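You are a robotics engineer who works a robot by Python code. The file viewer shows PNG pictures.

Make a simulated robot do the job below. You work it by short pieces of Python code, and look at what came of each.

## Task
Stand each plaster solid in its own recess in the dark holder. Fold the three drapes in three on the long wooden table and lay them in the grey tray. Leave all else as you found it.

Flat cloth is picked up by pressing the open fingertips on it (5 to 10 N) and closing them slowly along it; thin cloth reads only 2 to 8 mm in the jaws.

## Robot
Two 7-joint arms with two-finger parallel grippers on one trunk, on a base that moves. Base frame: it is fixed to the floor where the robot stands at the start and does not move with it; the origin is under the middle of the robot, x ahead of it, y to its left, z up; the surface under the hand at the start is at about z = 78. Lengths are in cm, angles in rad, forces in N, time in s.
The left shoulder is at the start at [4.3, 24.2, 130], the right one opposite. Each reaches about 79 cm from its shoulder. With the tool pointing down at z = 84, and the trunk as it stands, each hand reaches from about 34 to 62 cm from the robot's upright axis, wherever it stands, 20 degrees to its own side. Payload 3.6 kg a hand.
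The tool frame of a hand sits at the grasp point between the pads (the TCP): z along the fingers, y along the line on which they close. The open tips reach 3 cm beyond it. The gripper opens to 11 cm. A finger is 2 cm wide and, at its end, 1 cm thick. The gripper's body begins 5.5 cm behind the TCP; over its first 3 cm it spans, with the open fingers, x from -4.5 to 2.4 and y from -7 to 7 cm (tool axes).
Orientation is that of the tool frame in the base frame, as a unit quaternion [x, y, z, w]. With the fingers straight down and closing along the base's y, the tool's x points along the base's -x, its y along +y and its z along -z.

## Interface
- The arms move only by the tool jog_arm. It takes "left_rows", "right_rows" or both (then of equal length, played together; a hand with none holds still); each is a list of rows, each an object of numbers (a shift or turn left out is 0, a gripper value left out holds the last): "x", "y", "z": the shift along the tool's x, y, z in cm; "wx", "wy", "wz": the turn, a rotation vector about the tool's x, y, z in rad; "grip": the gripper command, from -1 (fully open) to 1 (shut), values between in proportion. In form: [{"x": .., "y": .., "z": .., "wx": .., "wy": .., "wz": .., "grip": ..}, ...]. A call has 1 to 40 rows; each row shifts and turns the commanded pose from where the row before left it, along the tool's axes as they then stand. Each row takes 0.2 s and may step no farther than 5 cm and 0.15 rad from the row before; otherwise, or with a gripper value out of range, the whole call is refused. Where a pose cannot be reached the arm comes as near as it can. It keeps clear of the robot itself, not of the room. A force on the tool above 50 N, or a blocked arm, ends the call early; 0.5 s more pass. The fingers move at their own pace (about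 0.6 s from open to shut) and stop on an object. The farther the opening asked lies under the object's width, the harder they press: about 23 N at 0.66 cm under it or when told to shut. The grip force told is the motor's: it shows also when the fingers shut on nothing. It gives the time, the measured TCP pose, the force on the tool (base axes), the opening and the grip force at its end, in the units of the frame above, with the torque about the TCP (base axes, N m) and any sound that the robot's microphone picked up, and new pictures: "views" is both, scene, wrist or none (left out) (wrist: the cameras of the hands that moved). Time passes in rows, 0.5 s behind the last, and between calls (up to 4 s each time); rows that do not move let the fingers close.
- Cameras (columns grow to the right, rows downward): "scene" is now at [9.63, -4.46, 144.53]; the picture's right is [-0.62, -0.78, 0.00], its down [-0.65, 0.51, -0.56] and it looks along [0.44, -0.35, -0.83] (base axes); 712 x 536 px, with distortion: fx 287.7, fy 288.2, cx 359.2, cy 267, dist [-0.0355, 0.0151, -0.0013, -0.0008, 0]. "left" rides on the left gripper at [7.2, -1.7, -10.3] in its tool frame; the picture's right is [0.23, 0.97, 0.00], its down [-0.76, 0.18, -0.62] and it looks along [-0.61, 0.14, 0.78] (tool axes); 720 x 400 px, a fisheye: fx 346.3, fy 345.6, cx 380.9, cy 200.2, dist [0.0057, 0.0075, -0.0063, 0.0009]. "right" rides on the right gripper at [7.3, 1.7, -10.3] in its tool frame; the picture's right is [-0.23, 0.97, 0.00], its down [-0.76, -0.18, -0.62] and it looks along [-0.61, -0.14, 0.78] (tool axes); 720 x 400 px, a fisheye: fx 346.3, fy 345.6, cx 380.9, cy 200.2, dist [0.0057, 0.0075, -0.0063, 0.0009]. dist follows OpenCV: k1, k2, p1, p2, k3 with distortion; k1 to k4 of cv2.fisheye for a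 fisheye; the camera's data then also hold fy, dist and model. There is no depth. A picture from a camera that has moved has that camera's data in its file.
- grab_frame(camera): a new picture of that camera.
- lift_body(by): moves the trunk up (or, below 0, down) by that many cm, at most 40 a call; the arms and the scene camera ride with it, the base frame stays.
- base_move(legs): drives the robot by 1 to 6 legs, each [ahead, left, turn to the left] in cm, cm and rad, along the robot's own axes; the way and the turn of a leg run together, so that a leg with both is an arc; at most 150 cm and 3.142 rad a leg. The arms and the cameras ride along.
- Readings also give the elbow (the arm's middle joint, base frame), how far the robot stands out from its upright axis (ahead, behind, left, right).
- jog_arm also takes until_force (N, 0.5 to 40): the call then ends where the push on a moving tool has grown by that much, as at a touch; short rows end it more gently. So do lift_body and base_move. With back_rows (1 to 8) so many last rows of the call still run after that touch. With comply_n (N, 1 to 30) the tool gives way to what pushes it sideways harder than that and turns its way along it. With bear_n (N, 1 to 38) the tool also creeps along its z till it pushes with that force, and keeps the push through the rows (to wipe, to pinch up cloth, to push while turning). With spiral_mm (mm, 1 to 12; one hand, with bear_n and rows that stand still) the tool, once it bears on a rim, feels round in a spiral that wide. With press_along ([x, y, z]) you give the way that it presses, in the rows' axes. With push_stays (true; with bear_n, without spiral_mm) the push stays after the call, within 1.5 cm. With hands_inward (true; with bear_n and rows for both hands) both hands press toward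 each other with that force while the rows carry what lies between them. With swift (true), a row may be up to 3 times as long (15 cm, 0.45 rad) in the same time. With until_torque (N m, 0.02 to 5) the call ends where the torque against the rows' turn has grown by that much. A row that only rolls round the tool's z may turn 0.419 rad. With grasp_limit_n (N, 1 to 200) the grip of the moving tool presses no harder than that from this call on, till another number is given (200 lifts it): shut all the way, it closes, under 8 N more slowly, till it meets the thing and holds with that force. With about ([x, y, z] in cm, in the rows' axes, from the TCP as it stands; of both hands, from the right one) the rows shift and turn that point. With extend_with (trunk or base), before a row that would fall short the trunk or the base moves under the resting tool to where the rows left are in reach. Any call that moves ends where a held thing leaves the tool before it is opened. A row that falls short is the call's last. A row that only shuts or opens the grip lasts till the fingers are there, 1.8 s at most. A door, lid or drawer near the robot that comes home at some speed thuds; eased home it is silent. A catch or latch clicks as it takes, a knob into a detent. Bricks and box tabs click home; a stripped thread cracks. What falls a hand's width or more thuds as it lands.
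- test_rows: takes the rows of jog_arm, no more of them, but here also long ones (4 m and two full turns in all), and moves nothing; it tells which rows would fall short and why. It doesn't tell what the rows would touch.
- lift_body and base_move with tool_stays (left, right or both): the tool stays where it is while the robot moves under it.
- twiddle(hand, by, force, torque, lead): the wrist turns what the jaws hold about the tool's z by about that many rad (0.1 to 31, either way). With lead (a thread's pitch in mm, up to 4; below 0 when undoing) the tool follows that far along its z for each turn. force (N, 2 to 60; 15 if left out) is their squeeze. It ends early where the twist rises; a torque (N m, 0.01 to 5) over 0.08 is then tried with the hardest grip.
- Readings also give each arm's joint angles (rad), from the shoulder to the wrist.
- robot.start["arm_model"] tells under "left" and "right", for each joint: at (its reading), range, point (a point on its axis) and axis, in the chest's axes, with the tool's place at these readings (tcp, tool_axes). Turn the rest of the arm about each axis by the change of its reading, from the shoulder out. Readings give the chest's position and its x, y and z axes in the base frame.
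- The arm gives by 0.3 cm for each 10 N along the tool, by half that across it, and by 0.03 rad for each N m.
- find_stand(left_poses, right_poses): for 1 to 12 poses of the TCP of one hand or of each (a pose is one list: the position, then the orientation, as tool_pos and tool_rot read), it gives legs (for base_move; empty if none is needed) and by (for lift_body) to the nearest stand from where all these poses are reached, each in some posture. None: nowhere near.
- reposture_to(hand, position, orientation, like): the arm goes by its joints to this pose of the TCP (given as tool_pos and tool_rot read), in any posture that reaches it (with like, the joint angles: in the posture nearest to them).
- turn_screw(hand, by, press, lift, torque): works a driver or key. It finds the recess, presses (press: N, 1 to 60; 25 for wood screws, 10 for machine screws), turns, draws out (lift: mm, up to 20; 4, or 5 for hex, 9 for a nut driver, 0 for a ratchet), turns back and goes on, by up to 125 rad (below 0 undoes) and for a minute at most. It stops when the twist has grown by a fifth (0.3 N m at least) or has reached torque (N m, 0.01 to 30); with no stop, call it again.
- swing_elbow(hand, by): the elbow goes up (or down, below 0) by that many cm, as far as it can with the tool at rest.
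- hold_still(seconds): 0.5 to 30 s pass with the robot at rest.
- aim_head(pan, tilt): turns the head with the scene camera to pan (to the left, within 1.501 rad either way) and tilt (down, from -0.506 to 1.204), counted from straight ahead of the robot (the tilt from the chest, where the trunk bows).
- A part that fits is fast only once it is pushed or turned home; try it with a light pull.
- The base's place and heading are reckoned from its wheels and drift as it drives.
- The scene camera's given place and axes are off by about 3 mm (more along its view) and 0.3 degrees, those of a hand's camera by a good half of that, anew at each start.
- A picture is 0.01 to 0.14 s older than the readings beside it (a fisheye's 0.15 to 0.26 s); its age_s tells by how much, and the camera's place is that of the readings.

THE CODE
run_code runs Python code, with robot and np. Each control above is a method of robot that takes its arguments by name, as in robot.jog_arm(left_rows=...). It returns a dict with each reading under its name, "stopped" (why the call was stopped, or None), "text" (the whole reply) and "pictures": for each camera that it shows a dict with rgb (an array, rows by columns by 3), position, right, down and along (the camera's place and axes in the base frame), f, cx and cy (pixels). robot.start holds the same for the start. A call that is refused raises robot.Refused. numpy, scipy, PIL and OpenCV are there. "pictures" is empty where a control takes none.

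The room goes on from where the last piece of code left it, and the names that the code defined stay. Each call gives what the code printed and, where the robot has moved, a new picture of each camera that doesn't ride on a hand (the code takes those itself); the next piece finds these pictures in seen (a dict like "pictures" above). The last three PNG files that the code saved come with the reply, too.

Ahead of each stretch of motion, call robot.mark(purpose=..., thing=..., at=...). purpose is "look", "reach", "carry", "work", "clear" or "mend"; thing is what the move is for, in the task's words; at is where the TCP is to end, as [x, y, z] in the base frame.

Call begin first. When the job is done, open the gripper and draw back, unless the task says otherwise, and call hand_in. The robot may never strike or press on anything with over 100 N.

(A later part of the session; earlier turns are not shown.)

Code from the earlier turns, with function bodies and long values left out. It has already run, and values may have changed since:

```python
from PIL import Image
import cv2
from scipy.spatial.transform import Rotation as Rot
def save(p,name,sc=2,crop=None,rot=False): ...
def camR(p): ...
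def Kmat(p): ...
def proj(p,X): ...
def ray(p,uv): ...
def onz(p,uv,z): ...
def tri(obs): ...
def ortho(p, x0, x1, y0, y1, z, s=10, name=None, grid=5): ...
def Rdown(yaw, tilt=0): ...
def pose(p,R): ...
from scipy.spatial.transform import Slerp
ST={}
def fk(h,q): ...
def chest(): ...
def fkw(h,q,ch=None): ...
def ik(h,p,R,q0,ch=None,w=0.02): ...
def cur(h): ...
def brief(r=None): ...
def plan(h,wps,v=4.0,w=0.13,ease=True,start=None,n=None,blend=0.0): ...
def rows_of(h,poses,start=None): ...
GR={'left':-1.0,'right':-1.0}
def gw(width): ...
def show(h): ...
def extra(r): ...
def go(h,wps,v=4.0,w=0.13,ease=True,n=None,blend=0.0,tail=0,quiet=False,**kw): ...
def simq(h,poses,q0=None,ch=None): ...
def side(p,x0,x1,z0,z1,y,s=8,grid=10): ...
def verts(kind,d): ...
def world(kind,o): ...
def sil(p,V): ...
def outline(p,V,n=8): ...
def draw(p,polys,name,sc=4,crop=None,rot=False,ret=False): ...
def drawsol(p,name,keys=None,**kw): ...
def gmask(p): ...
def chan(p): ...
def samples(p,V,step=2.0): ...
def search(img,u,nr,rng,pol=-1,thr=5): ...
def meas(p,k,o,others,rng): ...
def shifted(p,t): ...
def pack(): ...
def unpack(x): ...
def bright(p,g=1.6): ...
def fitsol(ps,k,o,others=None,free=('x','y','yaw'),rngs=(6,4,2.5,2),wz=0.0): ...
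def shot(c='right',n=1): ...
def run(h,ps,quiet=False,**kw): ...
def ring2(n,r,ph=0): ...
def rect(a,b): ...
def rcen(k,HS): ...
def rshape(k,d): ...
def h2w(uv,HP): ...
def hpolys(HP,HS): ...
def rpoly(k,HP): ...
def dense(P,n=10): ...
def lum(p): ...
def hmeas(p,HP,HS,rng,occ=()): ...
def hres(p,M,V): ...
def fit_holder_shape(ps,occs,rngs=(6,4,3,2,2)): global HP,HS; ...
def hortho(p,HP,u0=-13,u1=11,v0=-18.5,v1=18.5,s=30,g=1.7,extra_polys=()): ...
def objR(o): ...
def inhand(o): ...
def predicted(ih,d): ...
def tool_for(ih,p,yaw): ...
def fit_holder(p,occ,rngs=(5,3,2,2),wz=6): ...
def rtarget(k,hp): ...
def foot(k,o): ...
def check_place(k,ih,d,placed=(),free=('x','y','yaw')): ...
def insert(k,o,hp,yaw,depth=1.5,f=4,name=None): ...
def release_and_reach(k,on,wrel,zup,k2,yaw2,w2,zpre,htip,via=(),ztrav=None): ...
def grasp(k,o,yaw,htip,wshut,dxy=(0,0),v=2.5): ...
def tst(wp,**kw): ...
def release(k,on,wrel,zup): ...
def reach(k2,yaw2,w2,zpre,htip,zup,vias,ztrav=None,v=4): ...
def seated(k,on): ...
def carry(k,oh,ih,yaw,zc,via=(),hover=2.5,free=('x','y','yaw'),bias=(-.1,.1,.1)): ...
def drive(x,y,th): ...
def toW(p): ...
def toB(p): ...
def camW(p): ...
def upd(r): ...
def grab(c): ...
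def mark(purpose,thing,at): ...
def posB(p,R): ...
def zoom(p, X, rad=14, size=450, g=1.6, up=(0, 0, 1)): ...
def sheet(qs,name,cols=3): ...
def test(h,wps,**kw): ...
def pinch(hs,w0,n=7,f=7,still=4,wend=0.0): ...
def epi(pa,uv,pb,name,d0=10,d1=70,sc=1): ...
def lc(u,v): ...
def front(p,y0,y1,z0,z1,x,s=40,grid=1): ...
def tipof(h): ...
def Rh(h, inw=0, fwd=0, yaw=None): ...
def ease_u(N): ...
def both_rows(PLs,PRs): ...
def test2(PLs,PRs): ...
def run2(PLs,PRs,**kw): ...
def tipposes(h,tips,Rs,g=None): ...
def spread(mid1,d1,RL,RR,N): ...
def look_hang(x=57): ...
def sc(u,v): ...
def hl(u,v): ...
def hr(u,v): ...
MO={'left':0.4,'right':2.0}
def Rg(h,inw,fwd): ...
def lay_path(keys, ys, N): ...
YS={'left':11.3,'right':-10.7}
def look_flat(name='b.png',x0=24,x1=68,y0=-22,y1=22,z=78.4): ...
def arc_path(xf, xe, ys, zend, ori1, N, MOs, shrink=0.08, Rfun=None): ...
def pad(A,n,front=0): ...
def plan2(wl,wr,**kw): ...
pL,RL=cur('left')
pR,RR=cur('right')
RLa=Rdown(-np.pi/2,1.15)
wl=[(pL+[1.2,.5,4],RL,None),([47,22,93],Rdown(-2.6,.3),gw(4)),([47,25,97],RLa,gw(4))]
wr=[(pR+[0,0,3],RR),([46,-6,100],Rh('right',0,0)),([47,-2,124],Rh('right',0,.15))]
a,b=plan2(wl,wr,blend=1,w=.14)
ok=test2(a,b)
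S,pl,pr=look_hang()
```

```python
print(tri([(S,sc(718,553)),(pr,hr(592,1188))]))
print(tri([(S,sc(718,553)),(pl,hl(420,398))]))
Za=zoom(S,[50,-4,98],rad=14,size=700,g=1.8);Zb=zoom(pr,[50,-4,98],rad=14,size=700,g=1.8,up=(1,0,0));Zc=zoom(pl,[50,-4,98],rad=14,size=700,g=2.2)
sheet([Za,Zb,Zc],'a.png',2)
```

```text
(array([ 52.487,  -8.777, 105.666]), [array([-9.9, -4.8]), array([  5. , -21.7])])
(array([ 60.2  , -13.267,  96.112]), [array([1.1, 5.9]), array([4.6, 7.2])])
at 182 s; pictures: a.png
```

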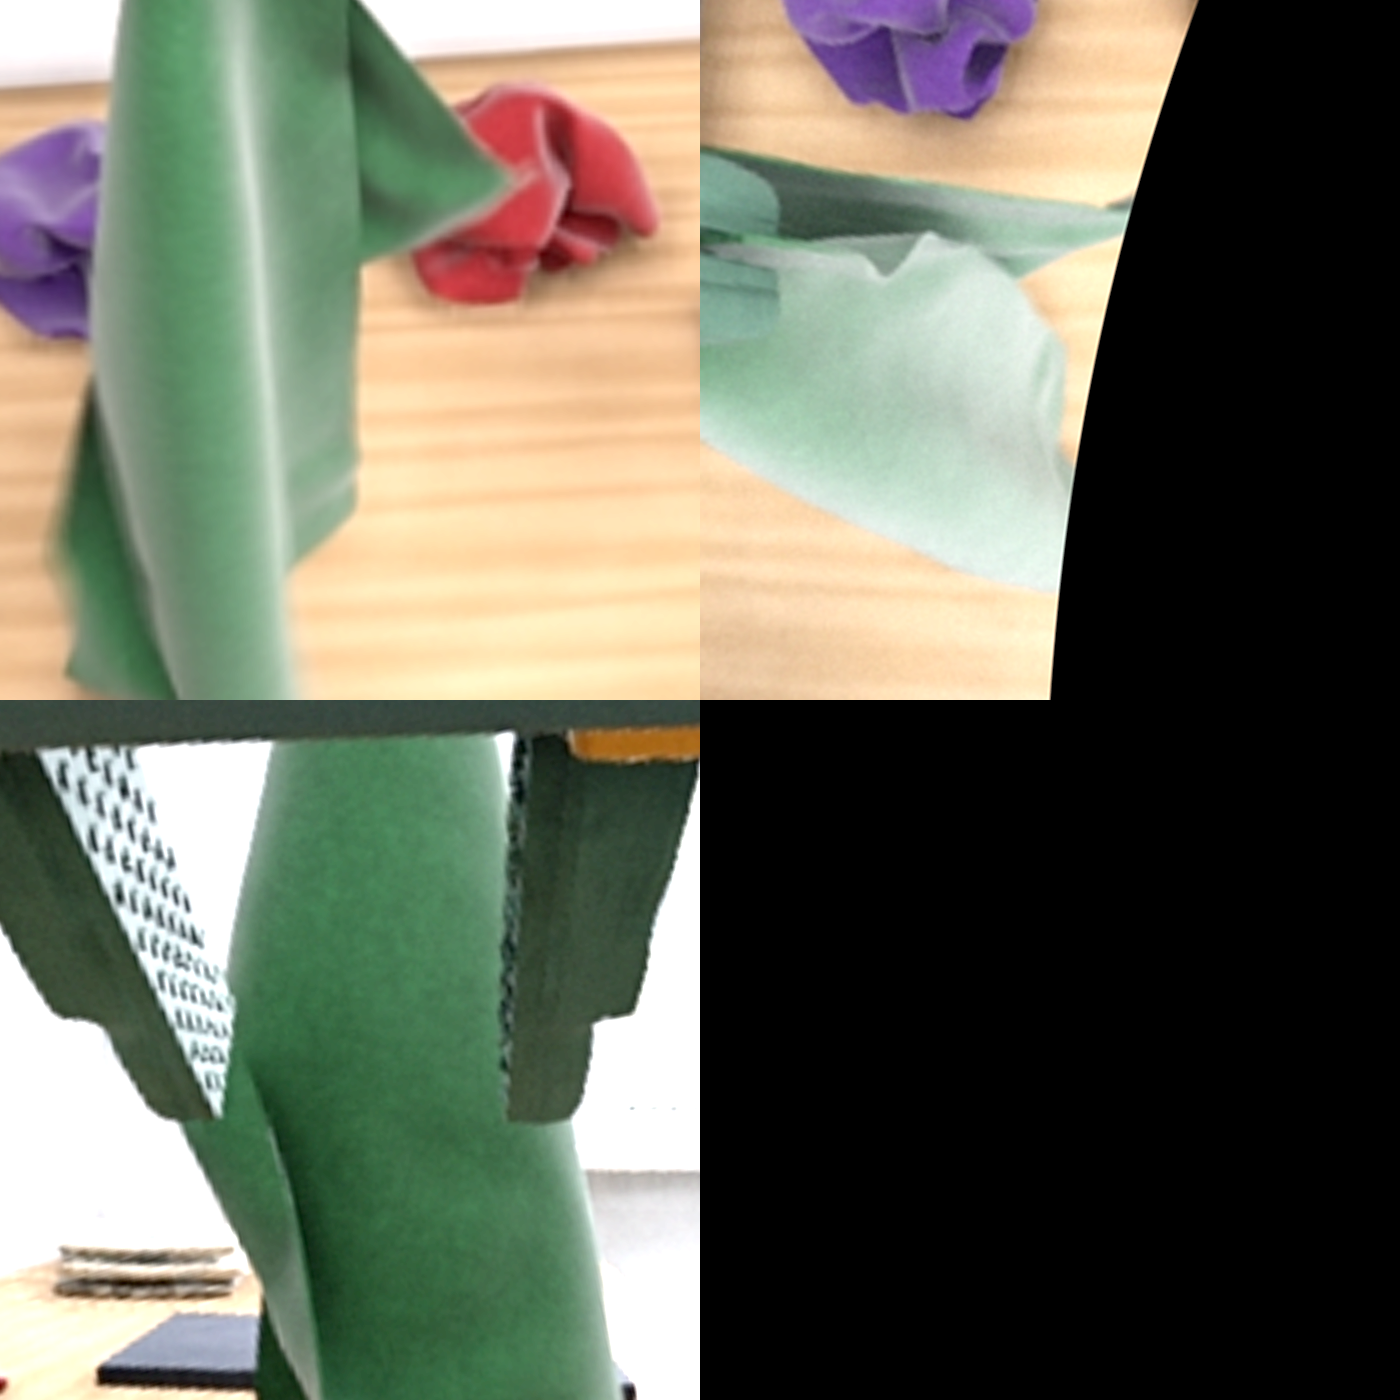

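```python
def spin(h,shift,ang,nshift=4,step=.3):
    p0,R0_=cur(h);ps=[];a=0;sg=np.sign(ang)
    for i,u in enumerate(ease_u(nshift)):
        a+=sg*min(abs(ang)/(nshift+1),(.07 if i==0 else .14));ps.append((p0+np.array(shift)*u,R0_*Rot.from_rotvec([0,0,a]),GR[h]))
    rest=ang-a;n=int(np.ceil(abs(rest)/step))+1;w=np.ones(n);w[-1]=.35
    if n>2: w[-2]=.7;w[0]=.7
    for u in np.cumsum(w)/w.sum(): ps.append((ps[nshift-1][0],R0_*Rot.from_rotvec([0,0,a+rest*u]),GR[h]))
    return ps
def clean(rows):
    for r in rows:
        for k in('x','y','z','wx','wy','wz'):
            if abs(r[k])<1e-7: r[k]=0.0
    return rows
_ro=rows_of
def rows_of(h,poses,start=None): return clean(_ro(h,poses,start))
ps=spin('right',[4,-1,3],-3.3)
t=robot.test_rows(right_rows=rows_of('right',ps))['text'];print(t);assert 'every row' in t
mark('mend','green drape',ps[-1][0])
run('right',ps+ps[-1:]*4)
S,pl,pr=look_hang()
```

```text
every row is in reach
t 186.9 stop None right pos [51.25, -2.96, 127.0] rot [0.6489, 0.7574, 0.0457, 0.0561] F [0.04, -0.3, -0.6] T [0.04, -0.0, -0.04] w 0.21 gf 22.6 q [1.99, 0.113, -1.199, 1.194, 2.672, -2.641, -2.658] elb [35.96, -25.19, 132.19] chest [4.43, -0.21, 122.16]
  >> left_mean force: [-0.33, -0.21, -0.21]
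  >> right_mean force: [-0.03, -0.21, -0.52]
  >> right joints allow a turn about the tool's z of: [6.283, -0.524]
at 188 s; pictures: scene, a.png, c.png
```

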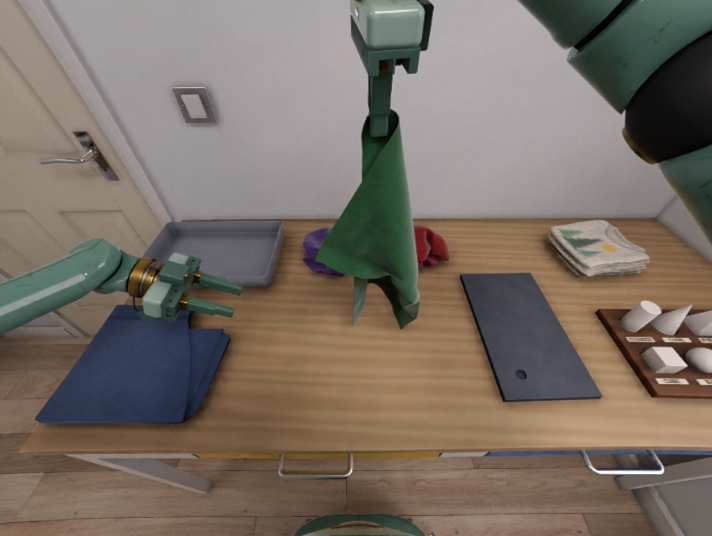

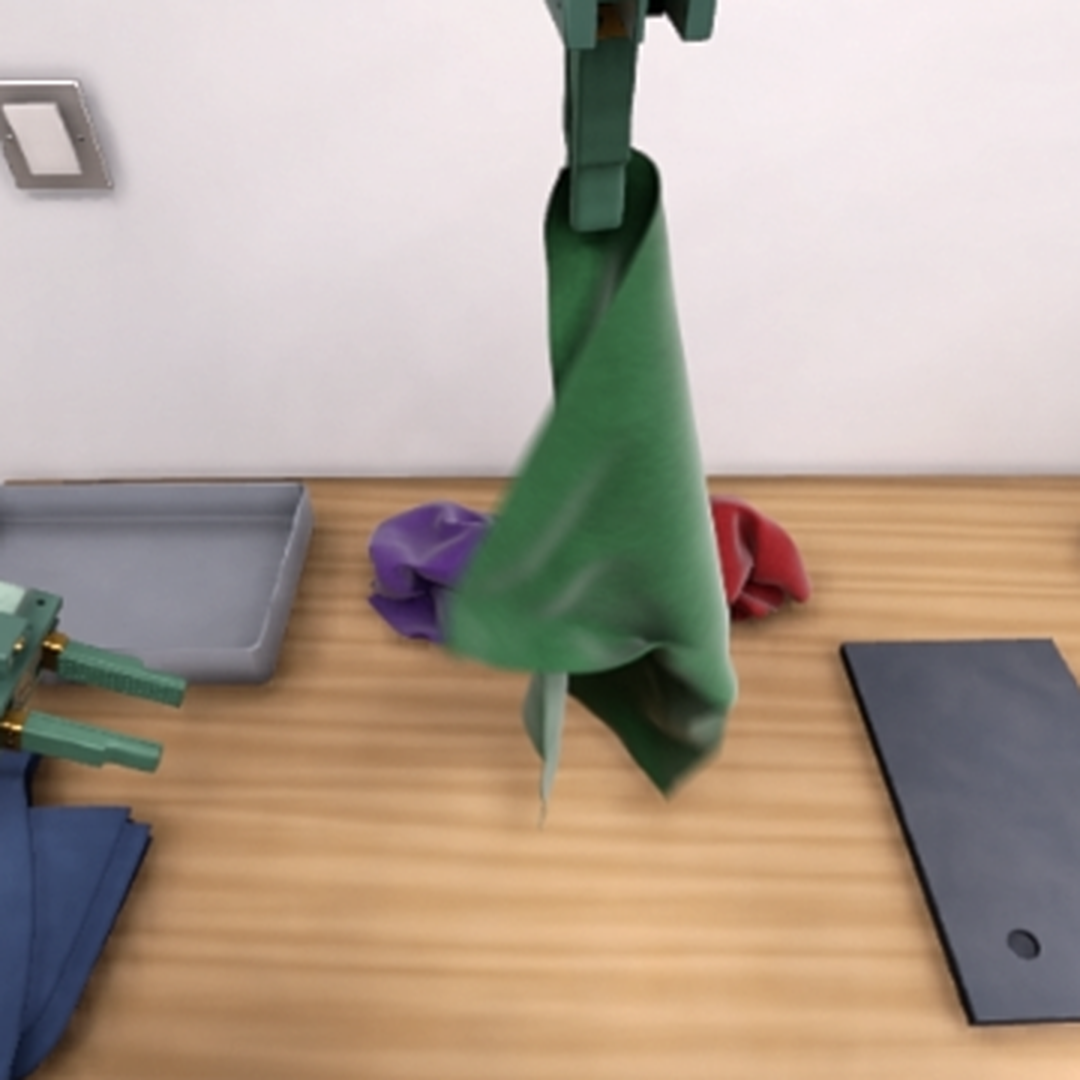

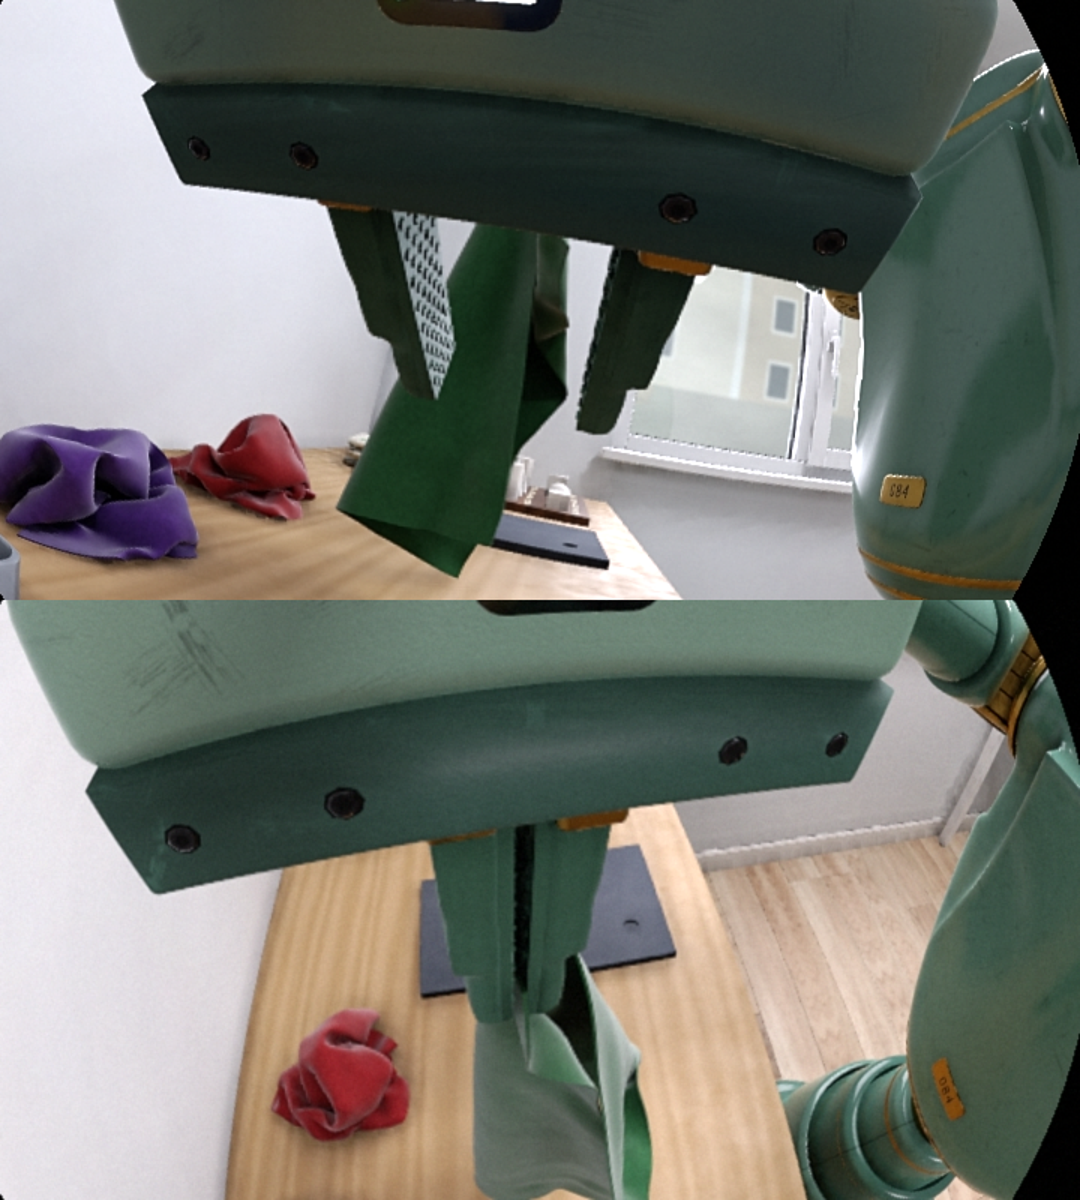

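```python
S=shot('scene',6);pl=shot('left',6);pr=shot('right',3)
Za=zoom(S,[48,2,103],rad=9,size=700,g=1.6);Zc=zoom(pl,[48,2,103],rad=9,size=700,g=2.4)
sheet([Za,Zc],'a.png',2)
a1=grab('scene');a2=grab('scene');print(np.abs(a1['rgb'].astype(int)-a2['rgb'])[230:280,300:350].mean())
```

```text
0.9206666666666666
at 191 s; pictures: a.png
```

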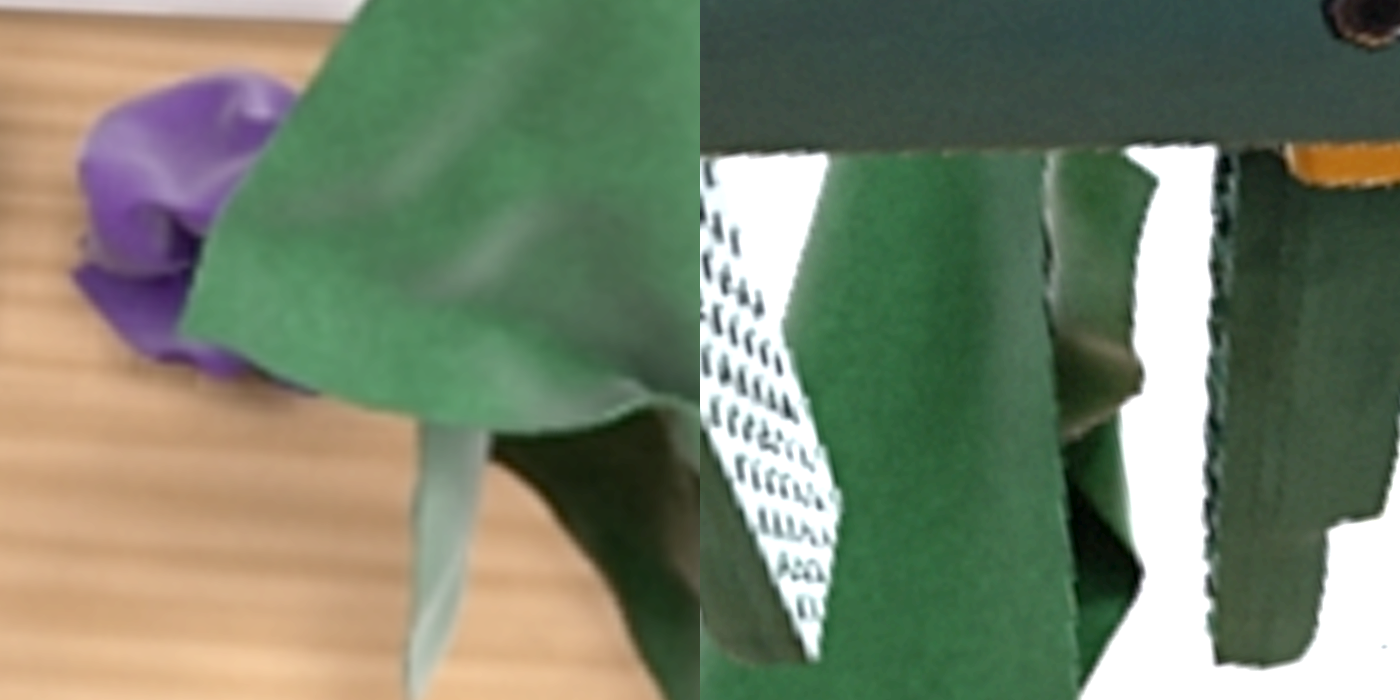

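```python
def epi(pa,uvs,pb,name=None,xr=(42,56),axis=0,step=1):
    im=pb['rgb'].copy()
    for i,uv in enumerate(uvs):
        d=ray(pa,uv)[0];col=[(255,0,0),(255,255,0),(0,200,255),(255,0,255),(255,128,0)][i%5]
        for x in np.arange(xr[0],xr[1]+.01,step):
            X=pa['position']+d*(x-pa['position'][axis])/d[axis];u=proj(pb,X)[0]
            if np.isfinite(u).all() and np.abs(u).max()<5000:
                cv2.circle(im,(int(u[0]),int(u[1])),2,col,-1)
                if x%2==0: cv2.putText(im,'%g'%x,(int(u[0])+3,int(u[1])-3),0,.4,col,1)
    if name: Image.fromarray(im).save(name)
    return im
Zc=zoom(pl,[47,4,104],rad=6,size=800,g=2.8)
epi(Za,[(180,333),(230,200),(330,395),(480,432)],Zc,'a.png')
for x in(46,47,48,49): 
    d=ray(Za,(180,333))[0];print(Za['position']+d*(x-Za['position'][0])/d[0])
```

```text
[ 46.      5.977 105.383]
[ 47.      6.174 104.348]
[ 48.      6.372 103.313]
[ 49.      6.57  102.277]
at 191 s; pictures: a.png
```

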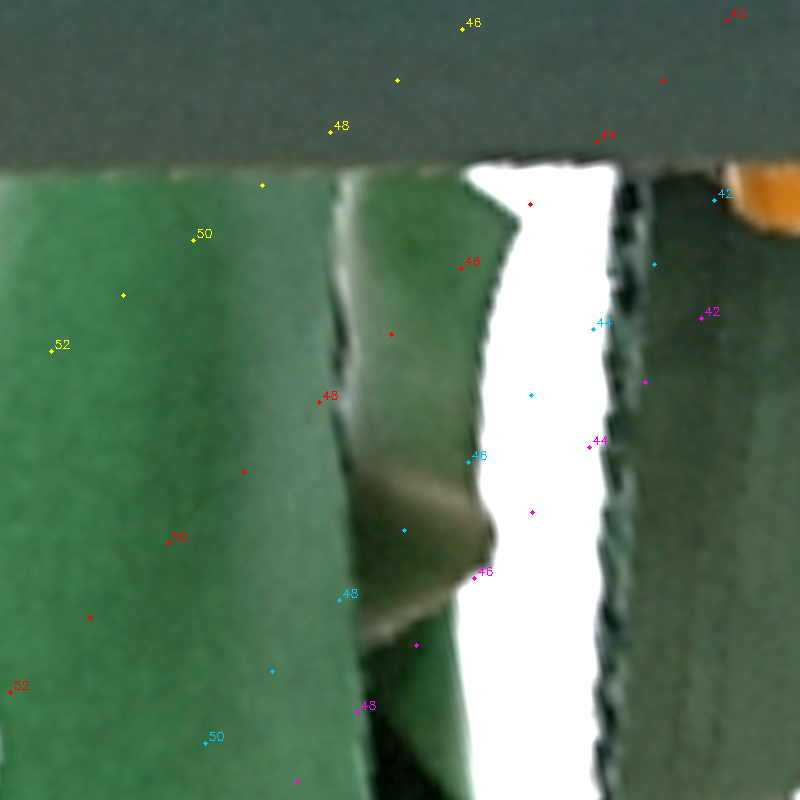

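```python
RLa=Rdown(-np.pi/2,1.12);zt=RLa.apply([0,0,1]);Tt=np.array([45.5,3.2,106.4]);T=Tt-3*zt
wp=[(T-7.5*zt,RLa,gw(3.4))]
t=test('left',wp+[(T,None)]);assert 'every row' in t
mark('reach','green drape',T)
go('left',wp,v=3.5)
pl2=shot('left',6);S2_=shot('scene',6)
Zc=zoom(pl2,[45.5,4,106],rad=6,size=700,g=2.6);Za=zoom(S2_,[45.5,6,106],rad=9,size=700,g=1.6)
sheet([Za,Zc],'a.png',2)
```

```text
9 rows: every row is in reach
t 192.3 stop None left pos [45.51, 12.6, 111.02] rot [0.5985, 0.5993, -0.3765, 0.3753] F [0.04, -0.3, 0.2] T [0.03, 0.01, -0.01] w 3.35 gf 0.1 q [1.222, 0.99, -1.058, 1.901, 2.515, -1.131, -0.637] elb [24.09, 48.7, 114.6] chest [4.43, -0.22, 122.21]
  >> left joints allow a turn about the tool's z of: [3.491, -4.014]
at 193 s; pictures: scene, a.png
```

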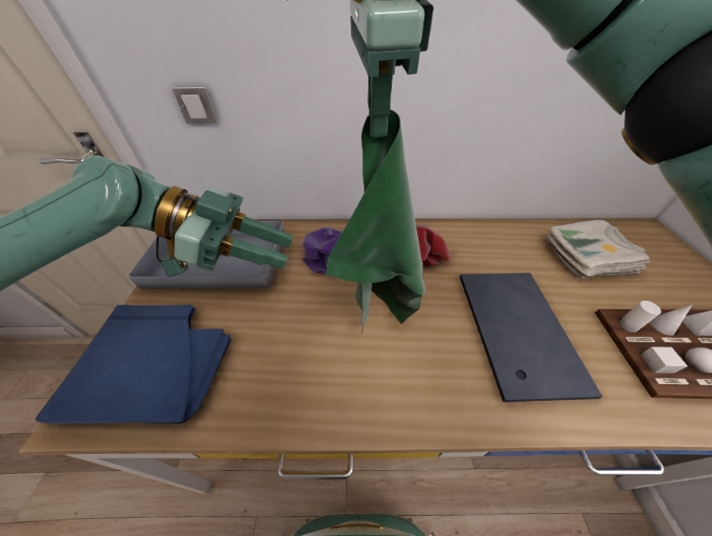

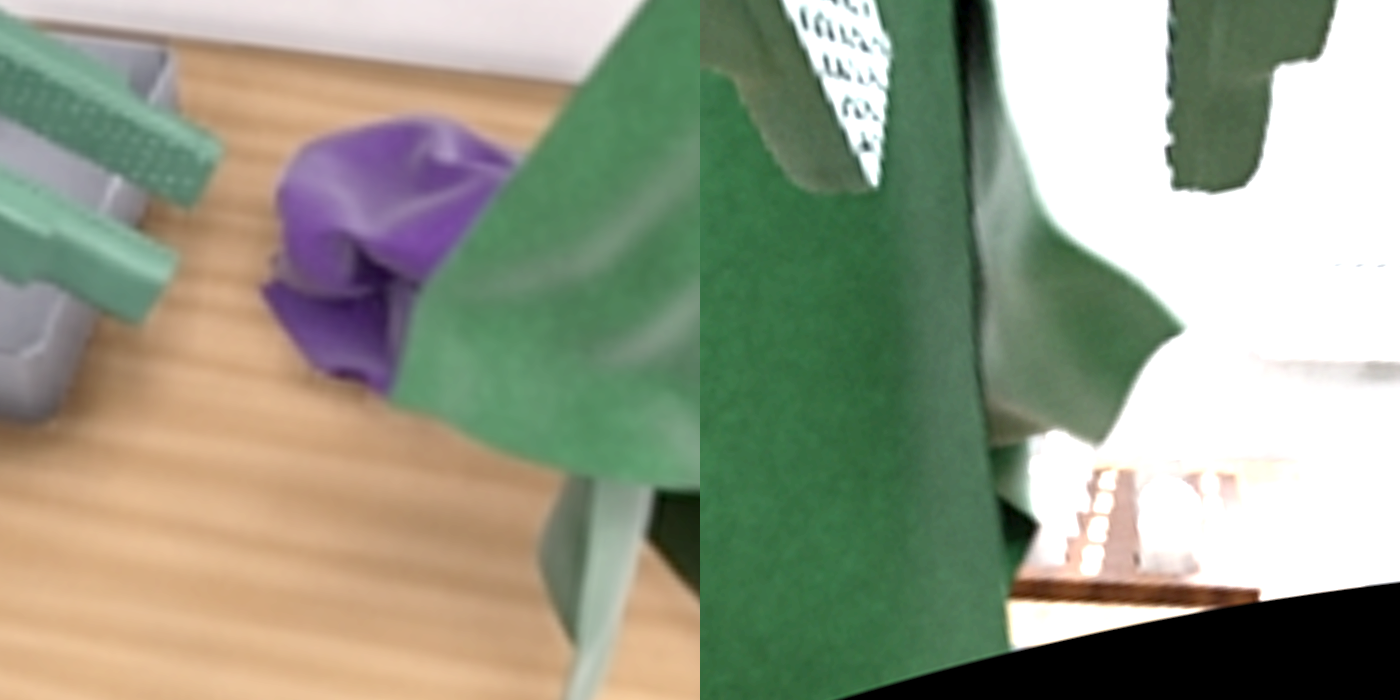

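```python
ims=[]
for i in range(4):
    s_=grab('scene');l_=grab('left')
    ims.append((s_,l_))
    if i<3: upd(robot.hold_still(seconds=0.6))
sheet([zoom(s_,[45.5,5,106],rad=6,size=350,g=1.6) for s_,l_ in ims]+[zoom(l_,[45.5,4,106],rad=6,size=350,g=2.6) for s_,l_ in ims],'a.png',4)
print(ST['time'])
```

```text
195.3
at 195 s; pictures: scene, a.png
```

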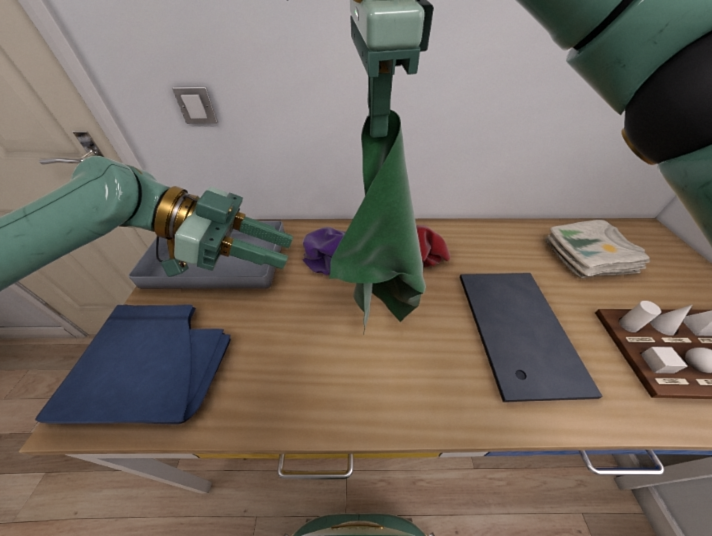

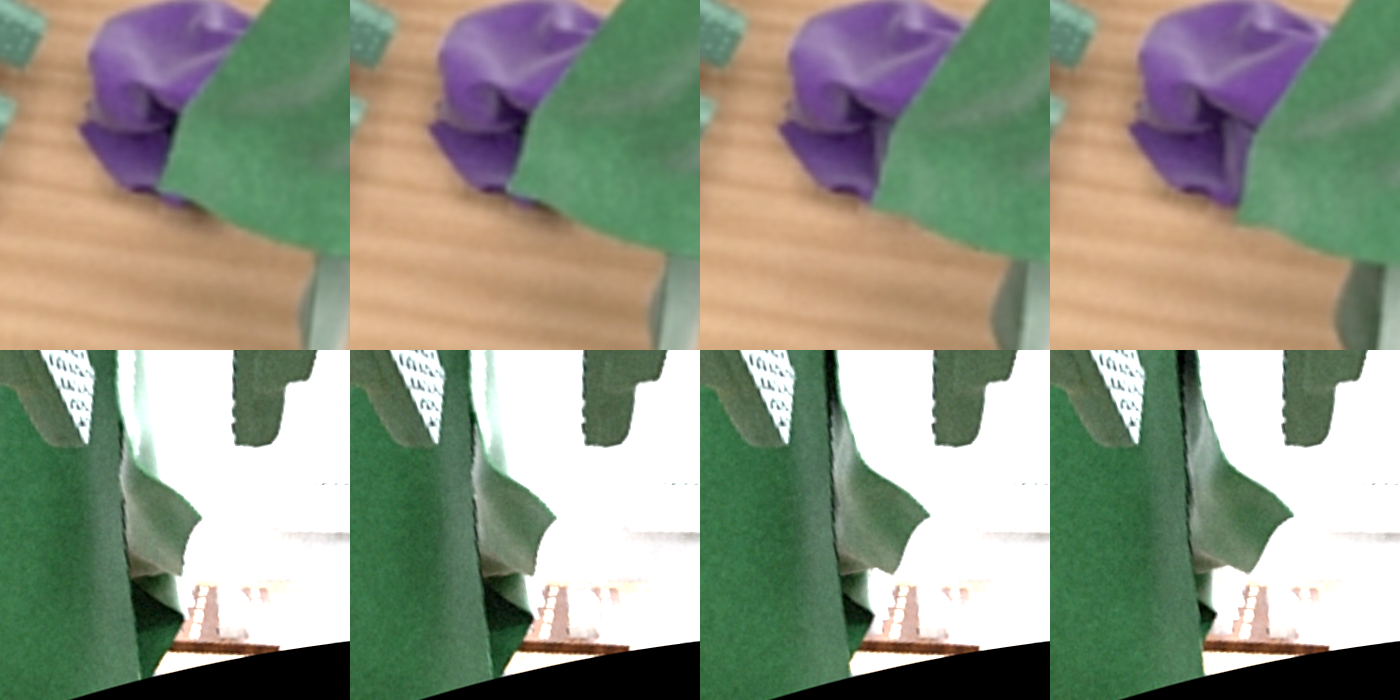

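```python
for i,(u,v) in ((0,((158,191),(202,518-350))),(3,((1238-1050,224),(1294-1050,517-350)))):
    print(tri([(zoom(ims[i][0],[45.5,5,106],rad=6,size=350),u),(zoom(ims[i][1],[45.5,4,106],rad=6,size=350),v)]))
    s_=zoom(ims[i][0],[45.5,5,106],rad=6,size=350);l_=zoom(ims[i][1],[45.5,4,106],rad=6,size=350)
    print('  bend',tri([(s_,((178,118),(205,135))[i>0]),(l_,((140,122),(180,118))[i>0])]))
```

```text
(array([ 44.437,   5.366, 106.346]), [array([ 0.5, -2.8]), array([2.2, 2. ])])
  bend (array([ 46.498,   5.045, 107.811]), [array([ 0.1, -1.7]), array([1.3, 1.3])])
(array([ 43.106,   4.137, 106.278]), [array([ 0.2, -1.1]), array([0.8, 0.7])])
  bend (array([ 45.387,   3.967, 108.01 ]), [array([-0.3,  3.1]), array([-2.1, -2.2])])
at 195 s; pictures: none, as the robot has not moved
```

```python
Tt=np.array([44.9,2.2,106.4]);T=Tt-3*zt
mark('reach','green drape',T)
ps=plan('left',[(T-5*zt,RLa,gw(5.2)),(T,RLa)],v=2.5)
ps+=[(T,RLa,gw(3.5)),(T,RLa,gw(1.8)),(T,RLa,1.0)]
run('left',ps)
pl2=shot('left',3);S2_=shot('scene',3)
Zc=zoom(pl2,[45,3,106],rad=6,size=700,g=2.6);Za=zoom(S2_,[45,4,107],rad=9,size=700,g=1.6)
sheet([Za,Zc],'a.png',2)
```

```text
t 207.2 stop None left pos [44.87, 4.92, 107.68] rot [0.5996, 0.5994, -0.3746, 0.3753] F [-0.26, -0.34, -0.3] T [-0.04, -0.01, 0.02] w 0.21 gf 9.6 q [1.227, 0.822, -1.175, 1.932, 2.248, -0.935, -0.548] elb [27.6, 45.01, 112.62] chest [4.45, -0.22, 122.14]
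  >> left_mean force: [-0.21, -0.32, -0.11]
  >> right_mean force: [-0.14, -0.29, -0.56]
  >> left joints allow a turn about the tool's z of: [2.793, -4.189]
at 207 s; pictures: scene, a.png
```

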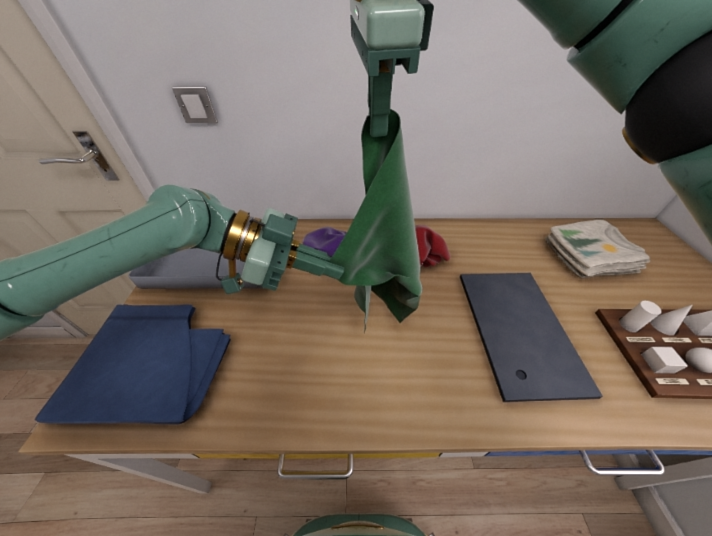

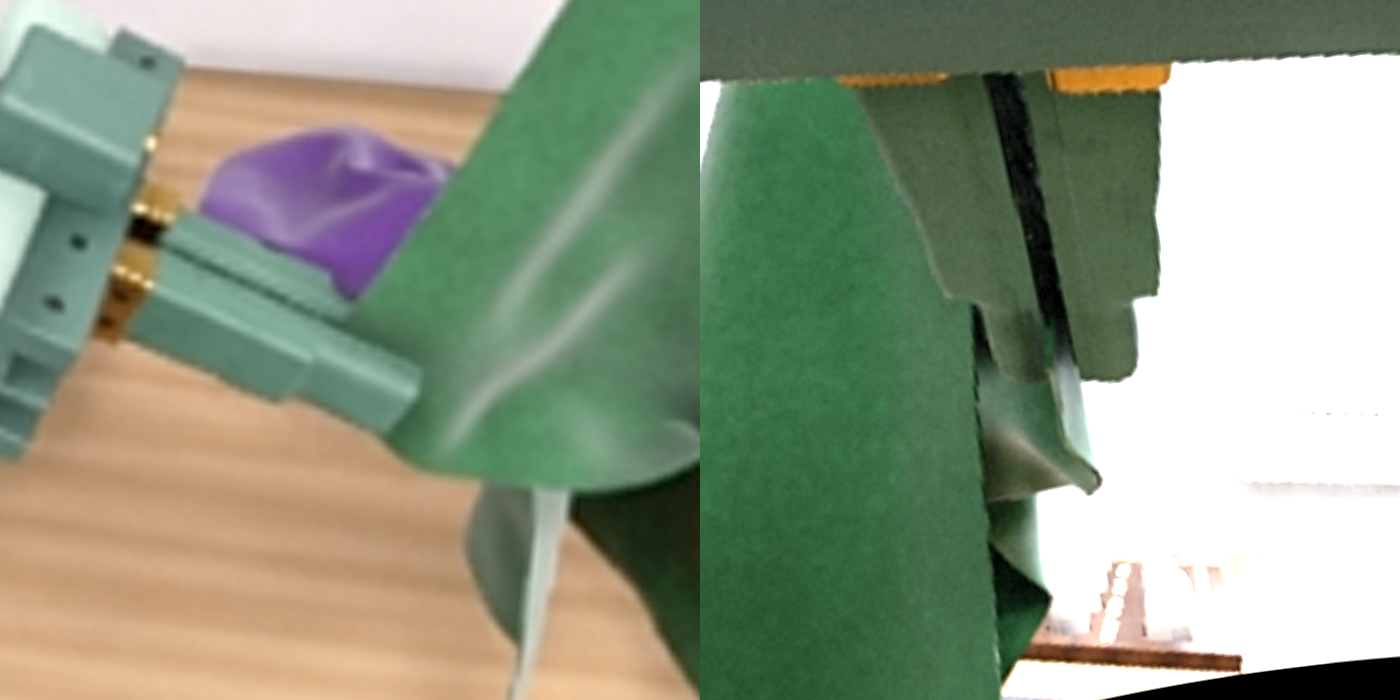

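```python
def spread(mid1,d1,RL,RR,N,unroll={}):
    a,b=tipof('left'),tipof('right');m0=(a+b)/2;v0=a-b;d0=np.linalg.norm(v0);v0/=d0;v1=np.array([0,1.,0])
    ax=np.cross(v0,v1);ang=np.arctan2(np.linalg.norm(ax),v0@v1);ax/=np.linalg.norm(ax)
    U=np.minimum(ease_u(N),1);TL=[];TR=[];RS={}
    for h,R in(('left',RL),('right',RR)):
        un=unroll.get(h,0);sl=Slerp([0,1],Rot.concatenate([cur(h)[1]*Rot.from_rotvec([0,0,un]),R]))
        RS[h]=[sl(u)*Rot.from_rotvec([0,0,-un*(1-u)]) for u in U]
    for u in U:
        v=Rot.from_rotvec(ax*ang*u).apply(v0)*(d0+(d1-d0)*u*u)/2;m=m0+(np.array(mid1)-m0)*np.array([u,u,1-(1-u)**1.5]);TL.append(m+v);TR.append(m-v)
    return tipposes('left',TL,RS['left']),tipposes('right',TR,RS['right'])
ROLL={'left':0.0,'right':0.0};MO={'left':1.9,'right':2.0}
a,b=spread([61,0,119.5],23.5,Rg('left',.3,.55),Rg('right',.3,.55),25,unroll={'right':3.3})
print(max(np.linalg.norm([r['wx'],r['wy'],r['wz']]) for r in rows_of('right',b)))
assert test2(a,b)
mark('carry','green drape',a[-1][0])
run2(a+a[-1:]*2,b+b[-1:]*2)
S,pl,pr=look_hang()
Image.fromarray(front(bright(S,1.5),-22,22,74,124,61,s=18,grid=2)).save('b.png')
```

```text
0.1390421572367252
25 rows: every row is in reach
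t 212.8 stop None left pos [59.57, 12.62, 121.95] rot [0.7012, 0.6446, 0.0871, 0.2918] F [-0.21, 0.07, -0.2] T [-0.0, 0.01, 0.01] w 0.21 gf 9.7 q [1.899, 0.613, -1.382, 1.564, 1.944, -1.573, -0.204] elb [32.76, 39.54, 128.3] chest [4.38, -0.21, 122.24]
t 212.8 stop None right pos [59.54, -12.67, 121.93] rot [-0.7033, 0.6427, -0.0863, 0.2912] F [-0.93, -0.63, -0.8] T [0.06, -0.14, 0.03] w 0.21 gf 22.7 q [1.97, 0.614, -1.487, 1.562, 1.974, -1.492, -0.23] elb [32.35, -39.97, 129.8] chest [4.38, -0.21, 122.24]
  >> left_mean force: [-0.08, 0.02, -0.24]
  >> right_mean force: [-1.1, -0.62, -0.82]
  >> left joints allow a turn about the tool's z of: [2.967, -3.84]
  >> right joints allow a turn about the tool's z of: [3.84, -2.793]
at 214 s; pictures: scene, a.png, c.png, b.png
```

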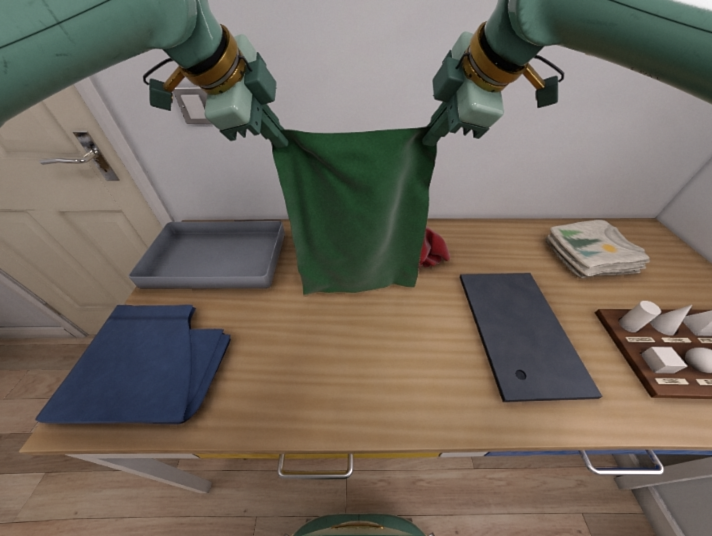

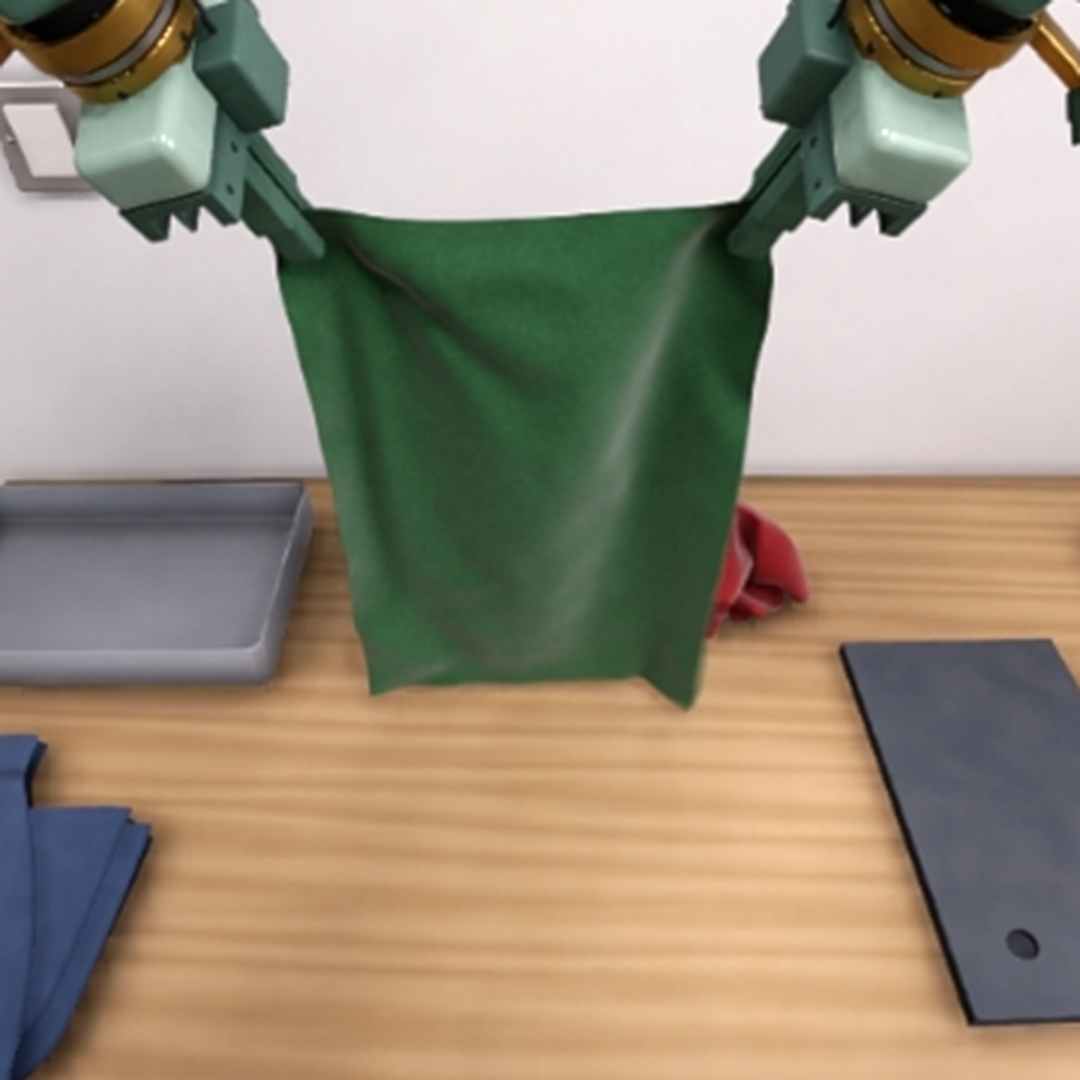

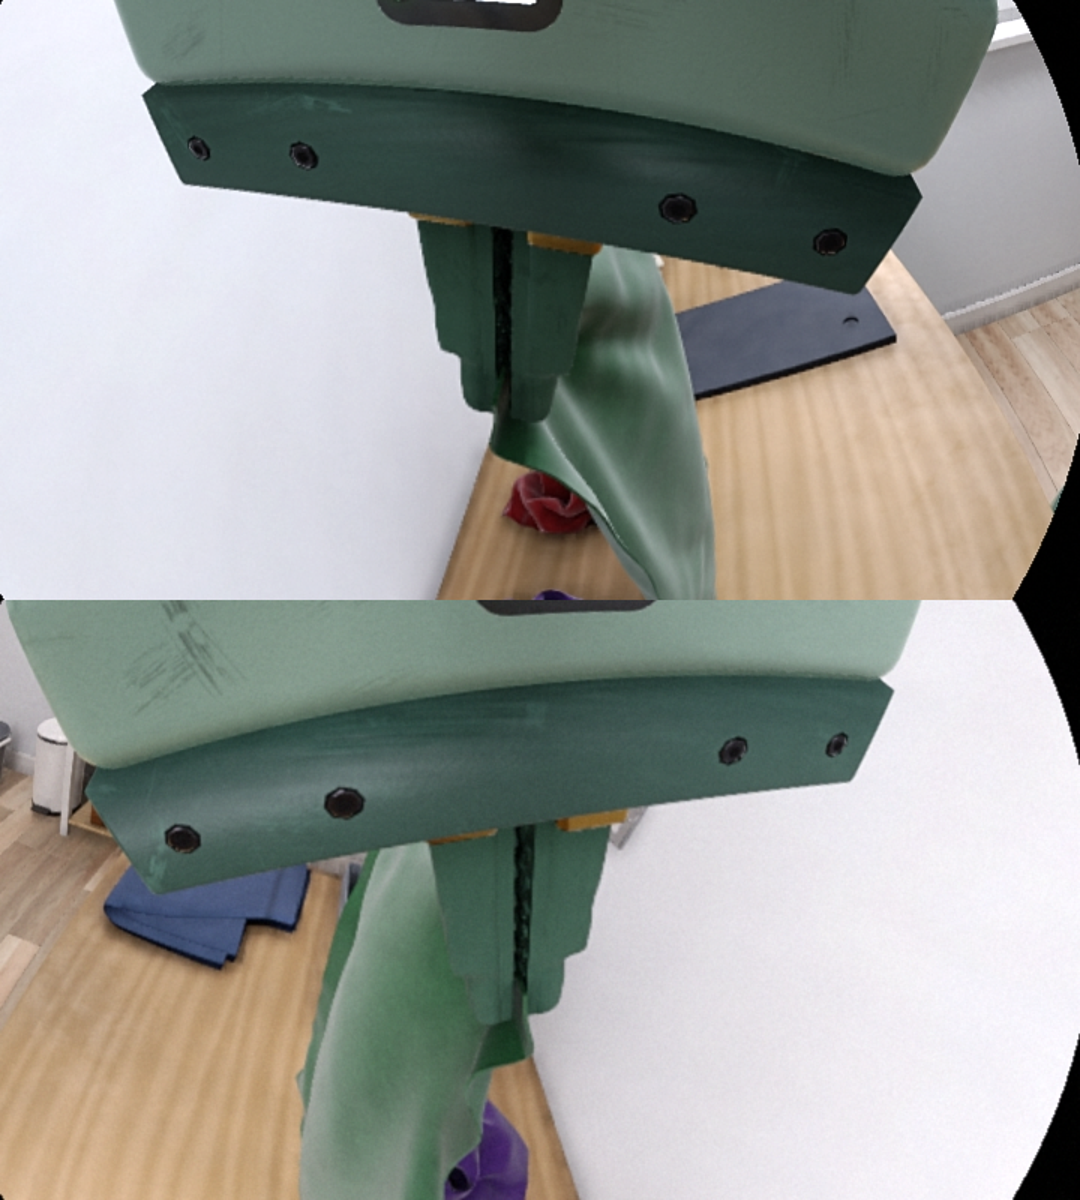

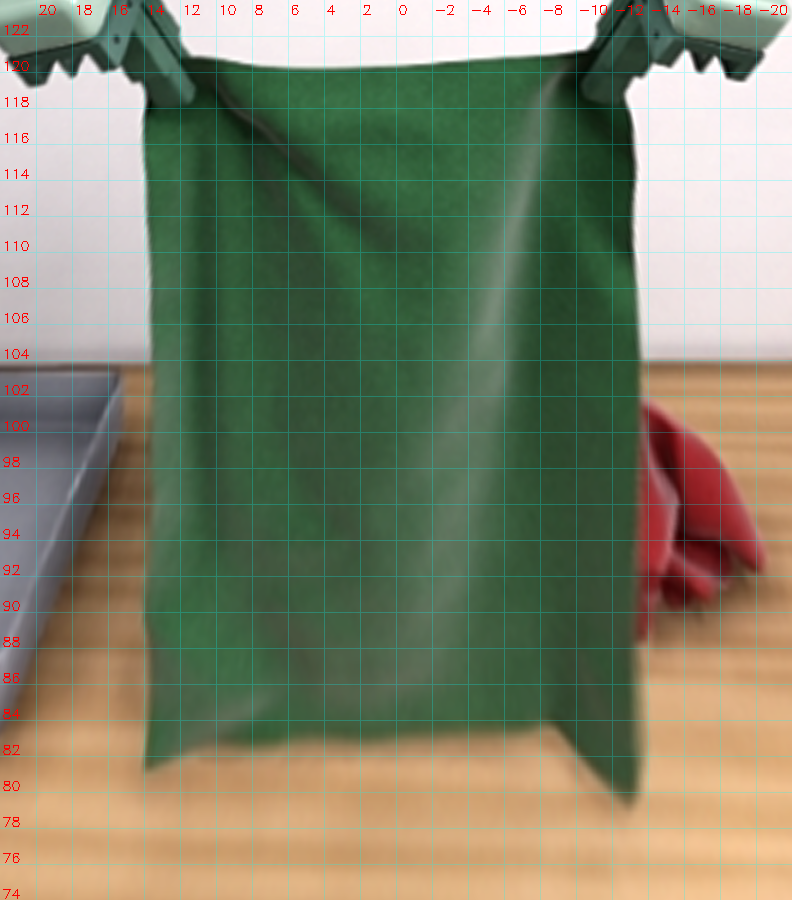

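```python
YS={'left':12.3,'right':-12.2}
a,b=lay_path([(61,43.2,.3,.55),(63.5,41.5,.3,.6),(62,38,.3,.55),(46,33,.25,.35),(38,24,.2,.15),(31,13.5,.15,-.1)],YS,23)
assert test2(a,b)
mark('work','green drape',a[-1][0])
run2(a,b)
S,pl,pr=look_flat()
```

```text
23 rows: every row is in reach
t 220.2 stop None left pos [31.31, 12.76, 92.9] rot [0.7019, 0.7063, -0.0901, 0.0169] F [-0.28, -0.14, -0.4] T [0.01, -0.04, 0.0] w 0.21 gf 10.2 q [1.517, 0.778, -1.785, 2.299, 1.794, -1.492, 0.401] elb [30.09, 43.84, 117.2] chest [4.39, -0.23, 122.2]
t 220.2 stop None right pos [31.3, -12.44, 92.67] rot [-0.7004, 0.7079, 0.0886, 0.0223] F [0.25, -0.37, -0.2] T [0.05, 0.01, 0.0] w 0.21 gf 22.9 q [1.595, 0.738, -1.88, 2.295, 1.761, -1.401, 0.414] elb [31.17, -43.27, 118.8] chest [4.39, -0.23, 122.2]
  >> left joints allow a turn about the tool's z of: [3.491, -2.618]
  >> right joints allow a turn about the tool's z of: [2.618, -3.491]
at 220 s; pictures: scene, b.png, c.png
```

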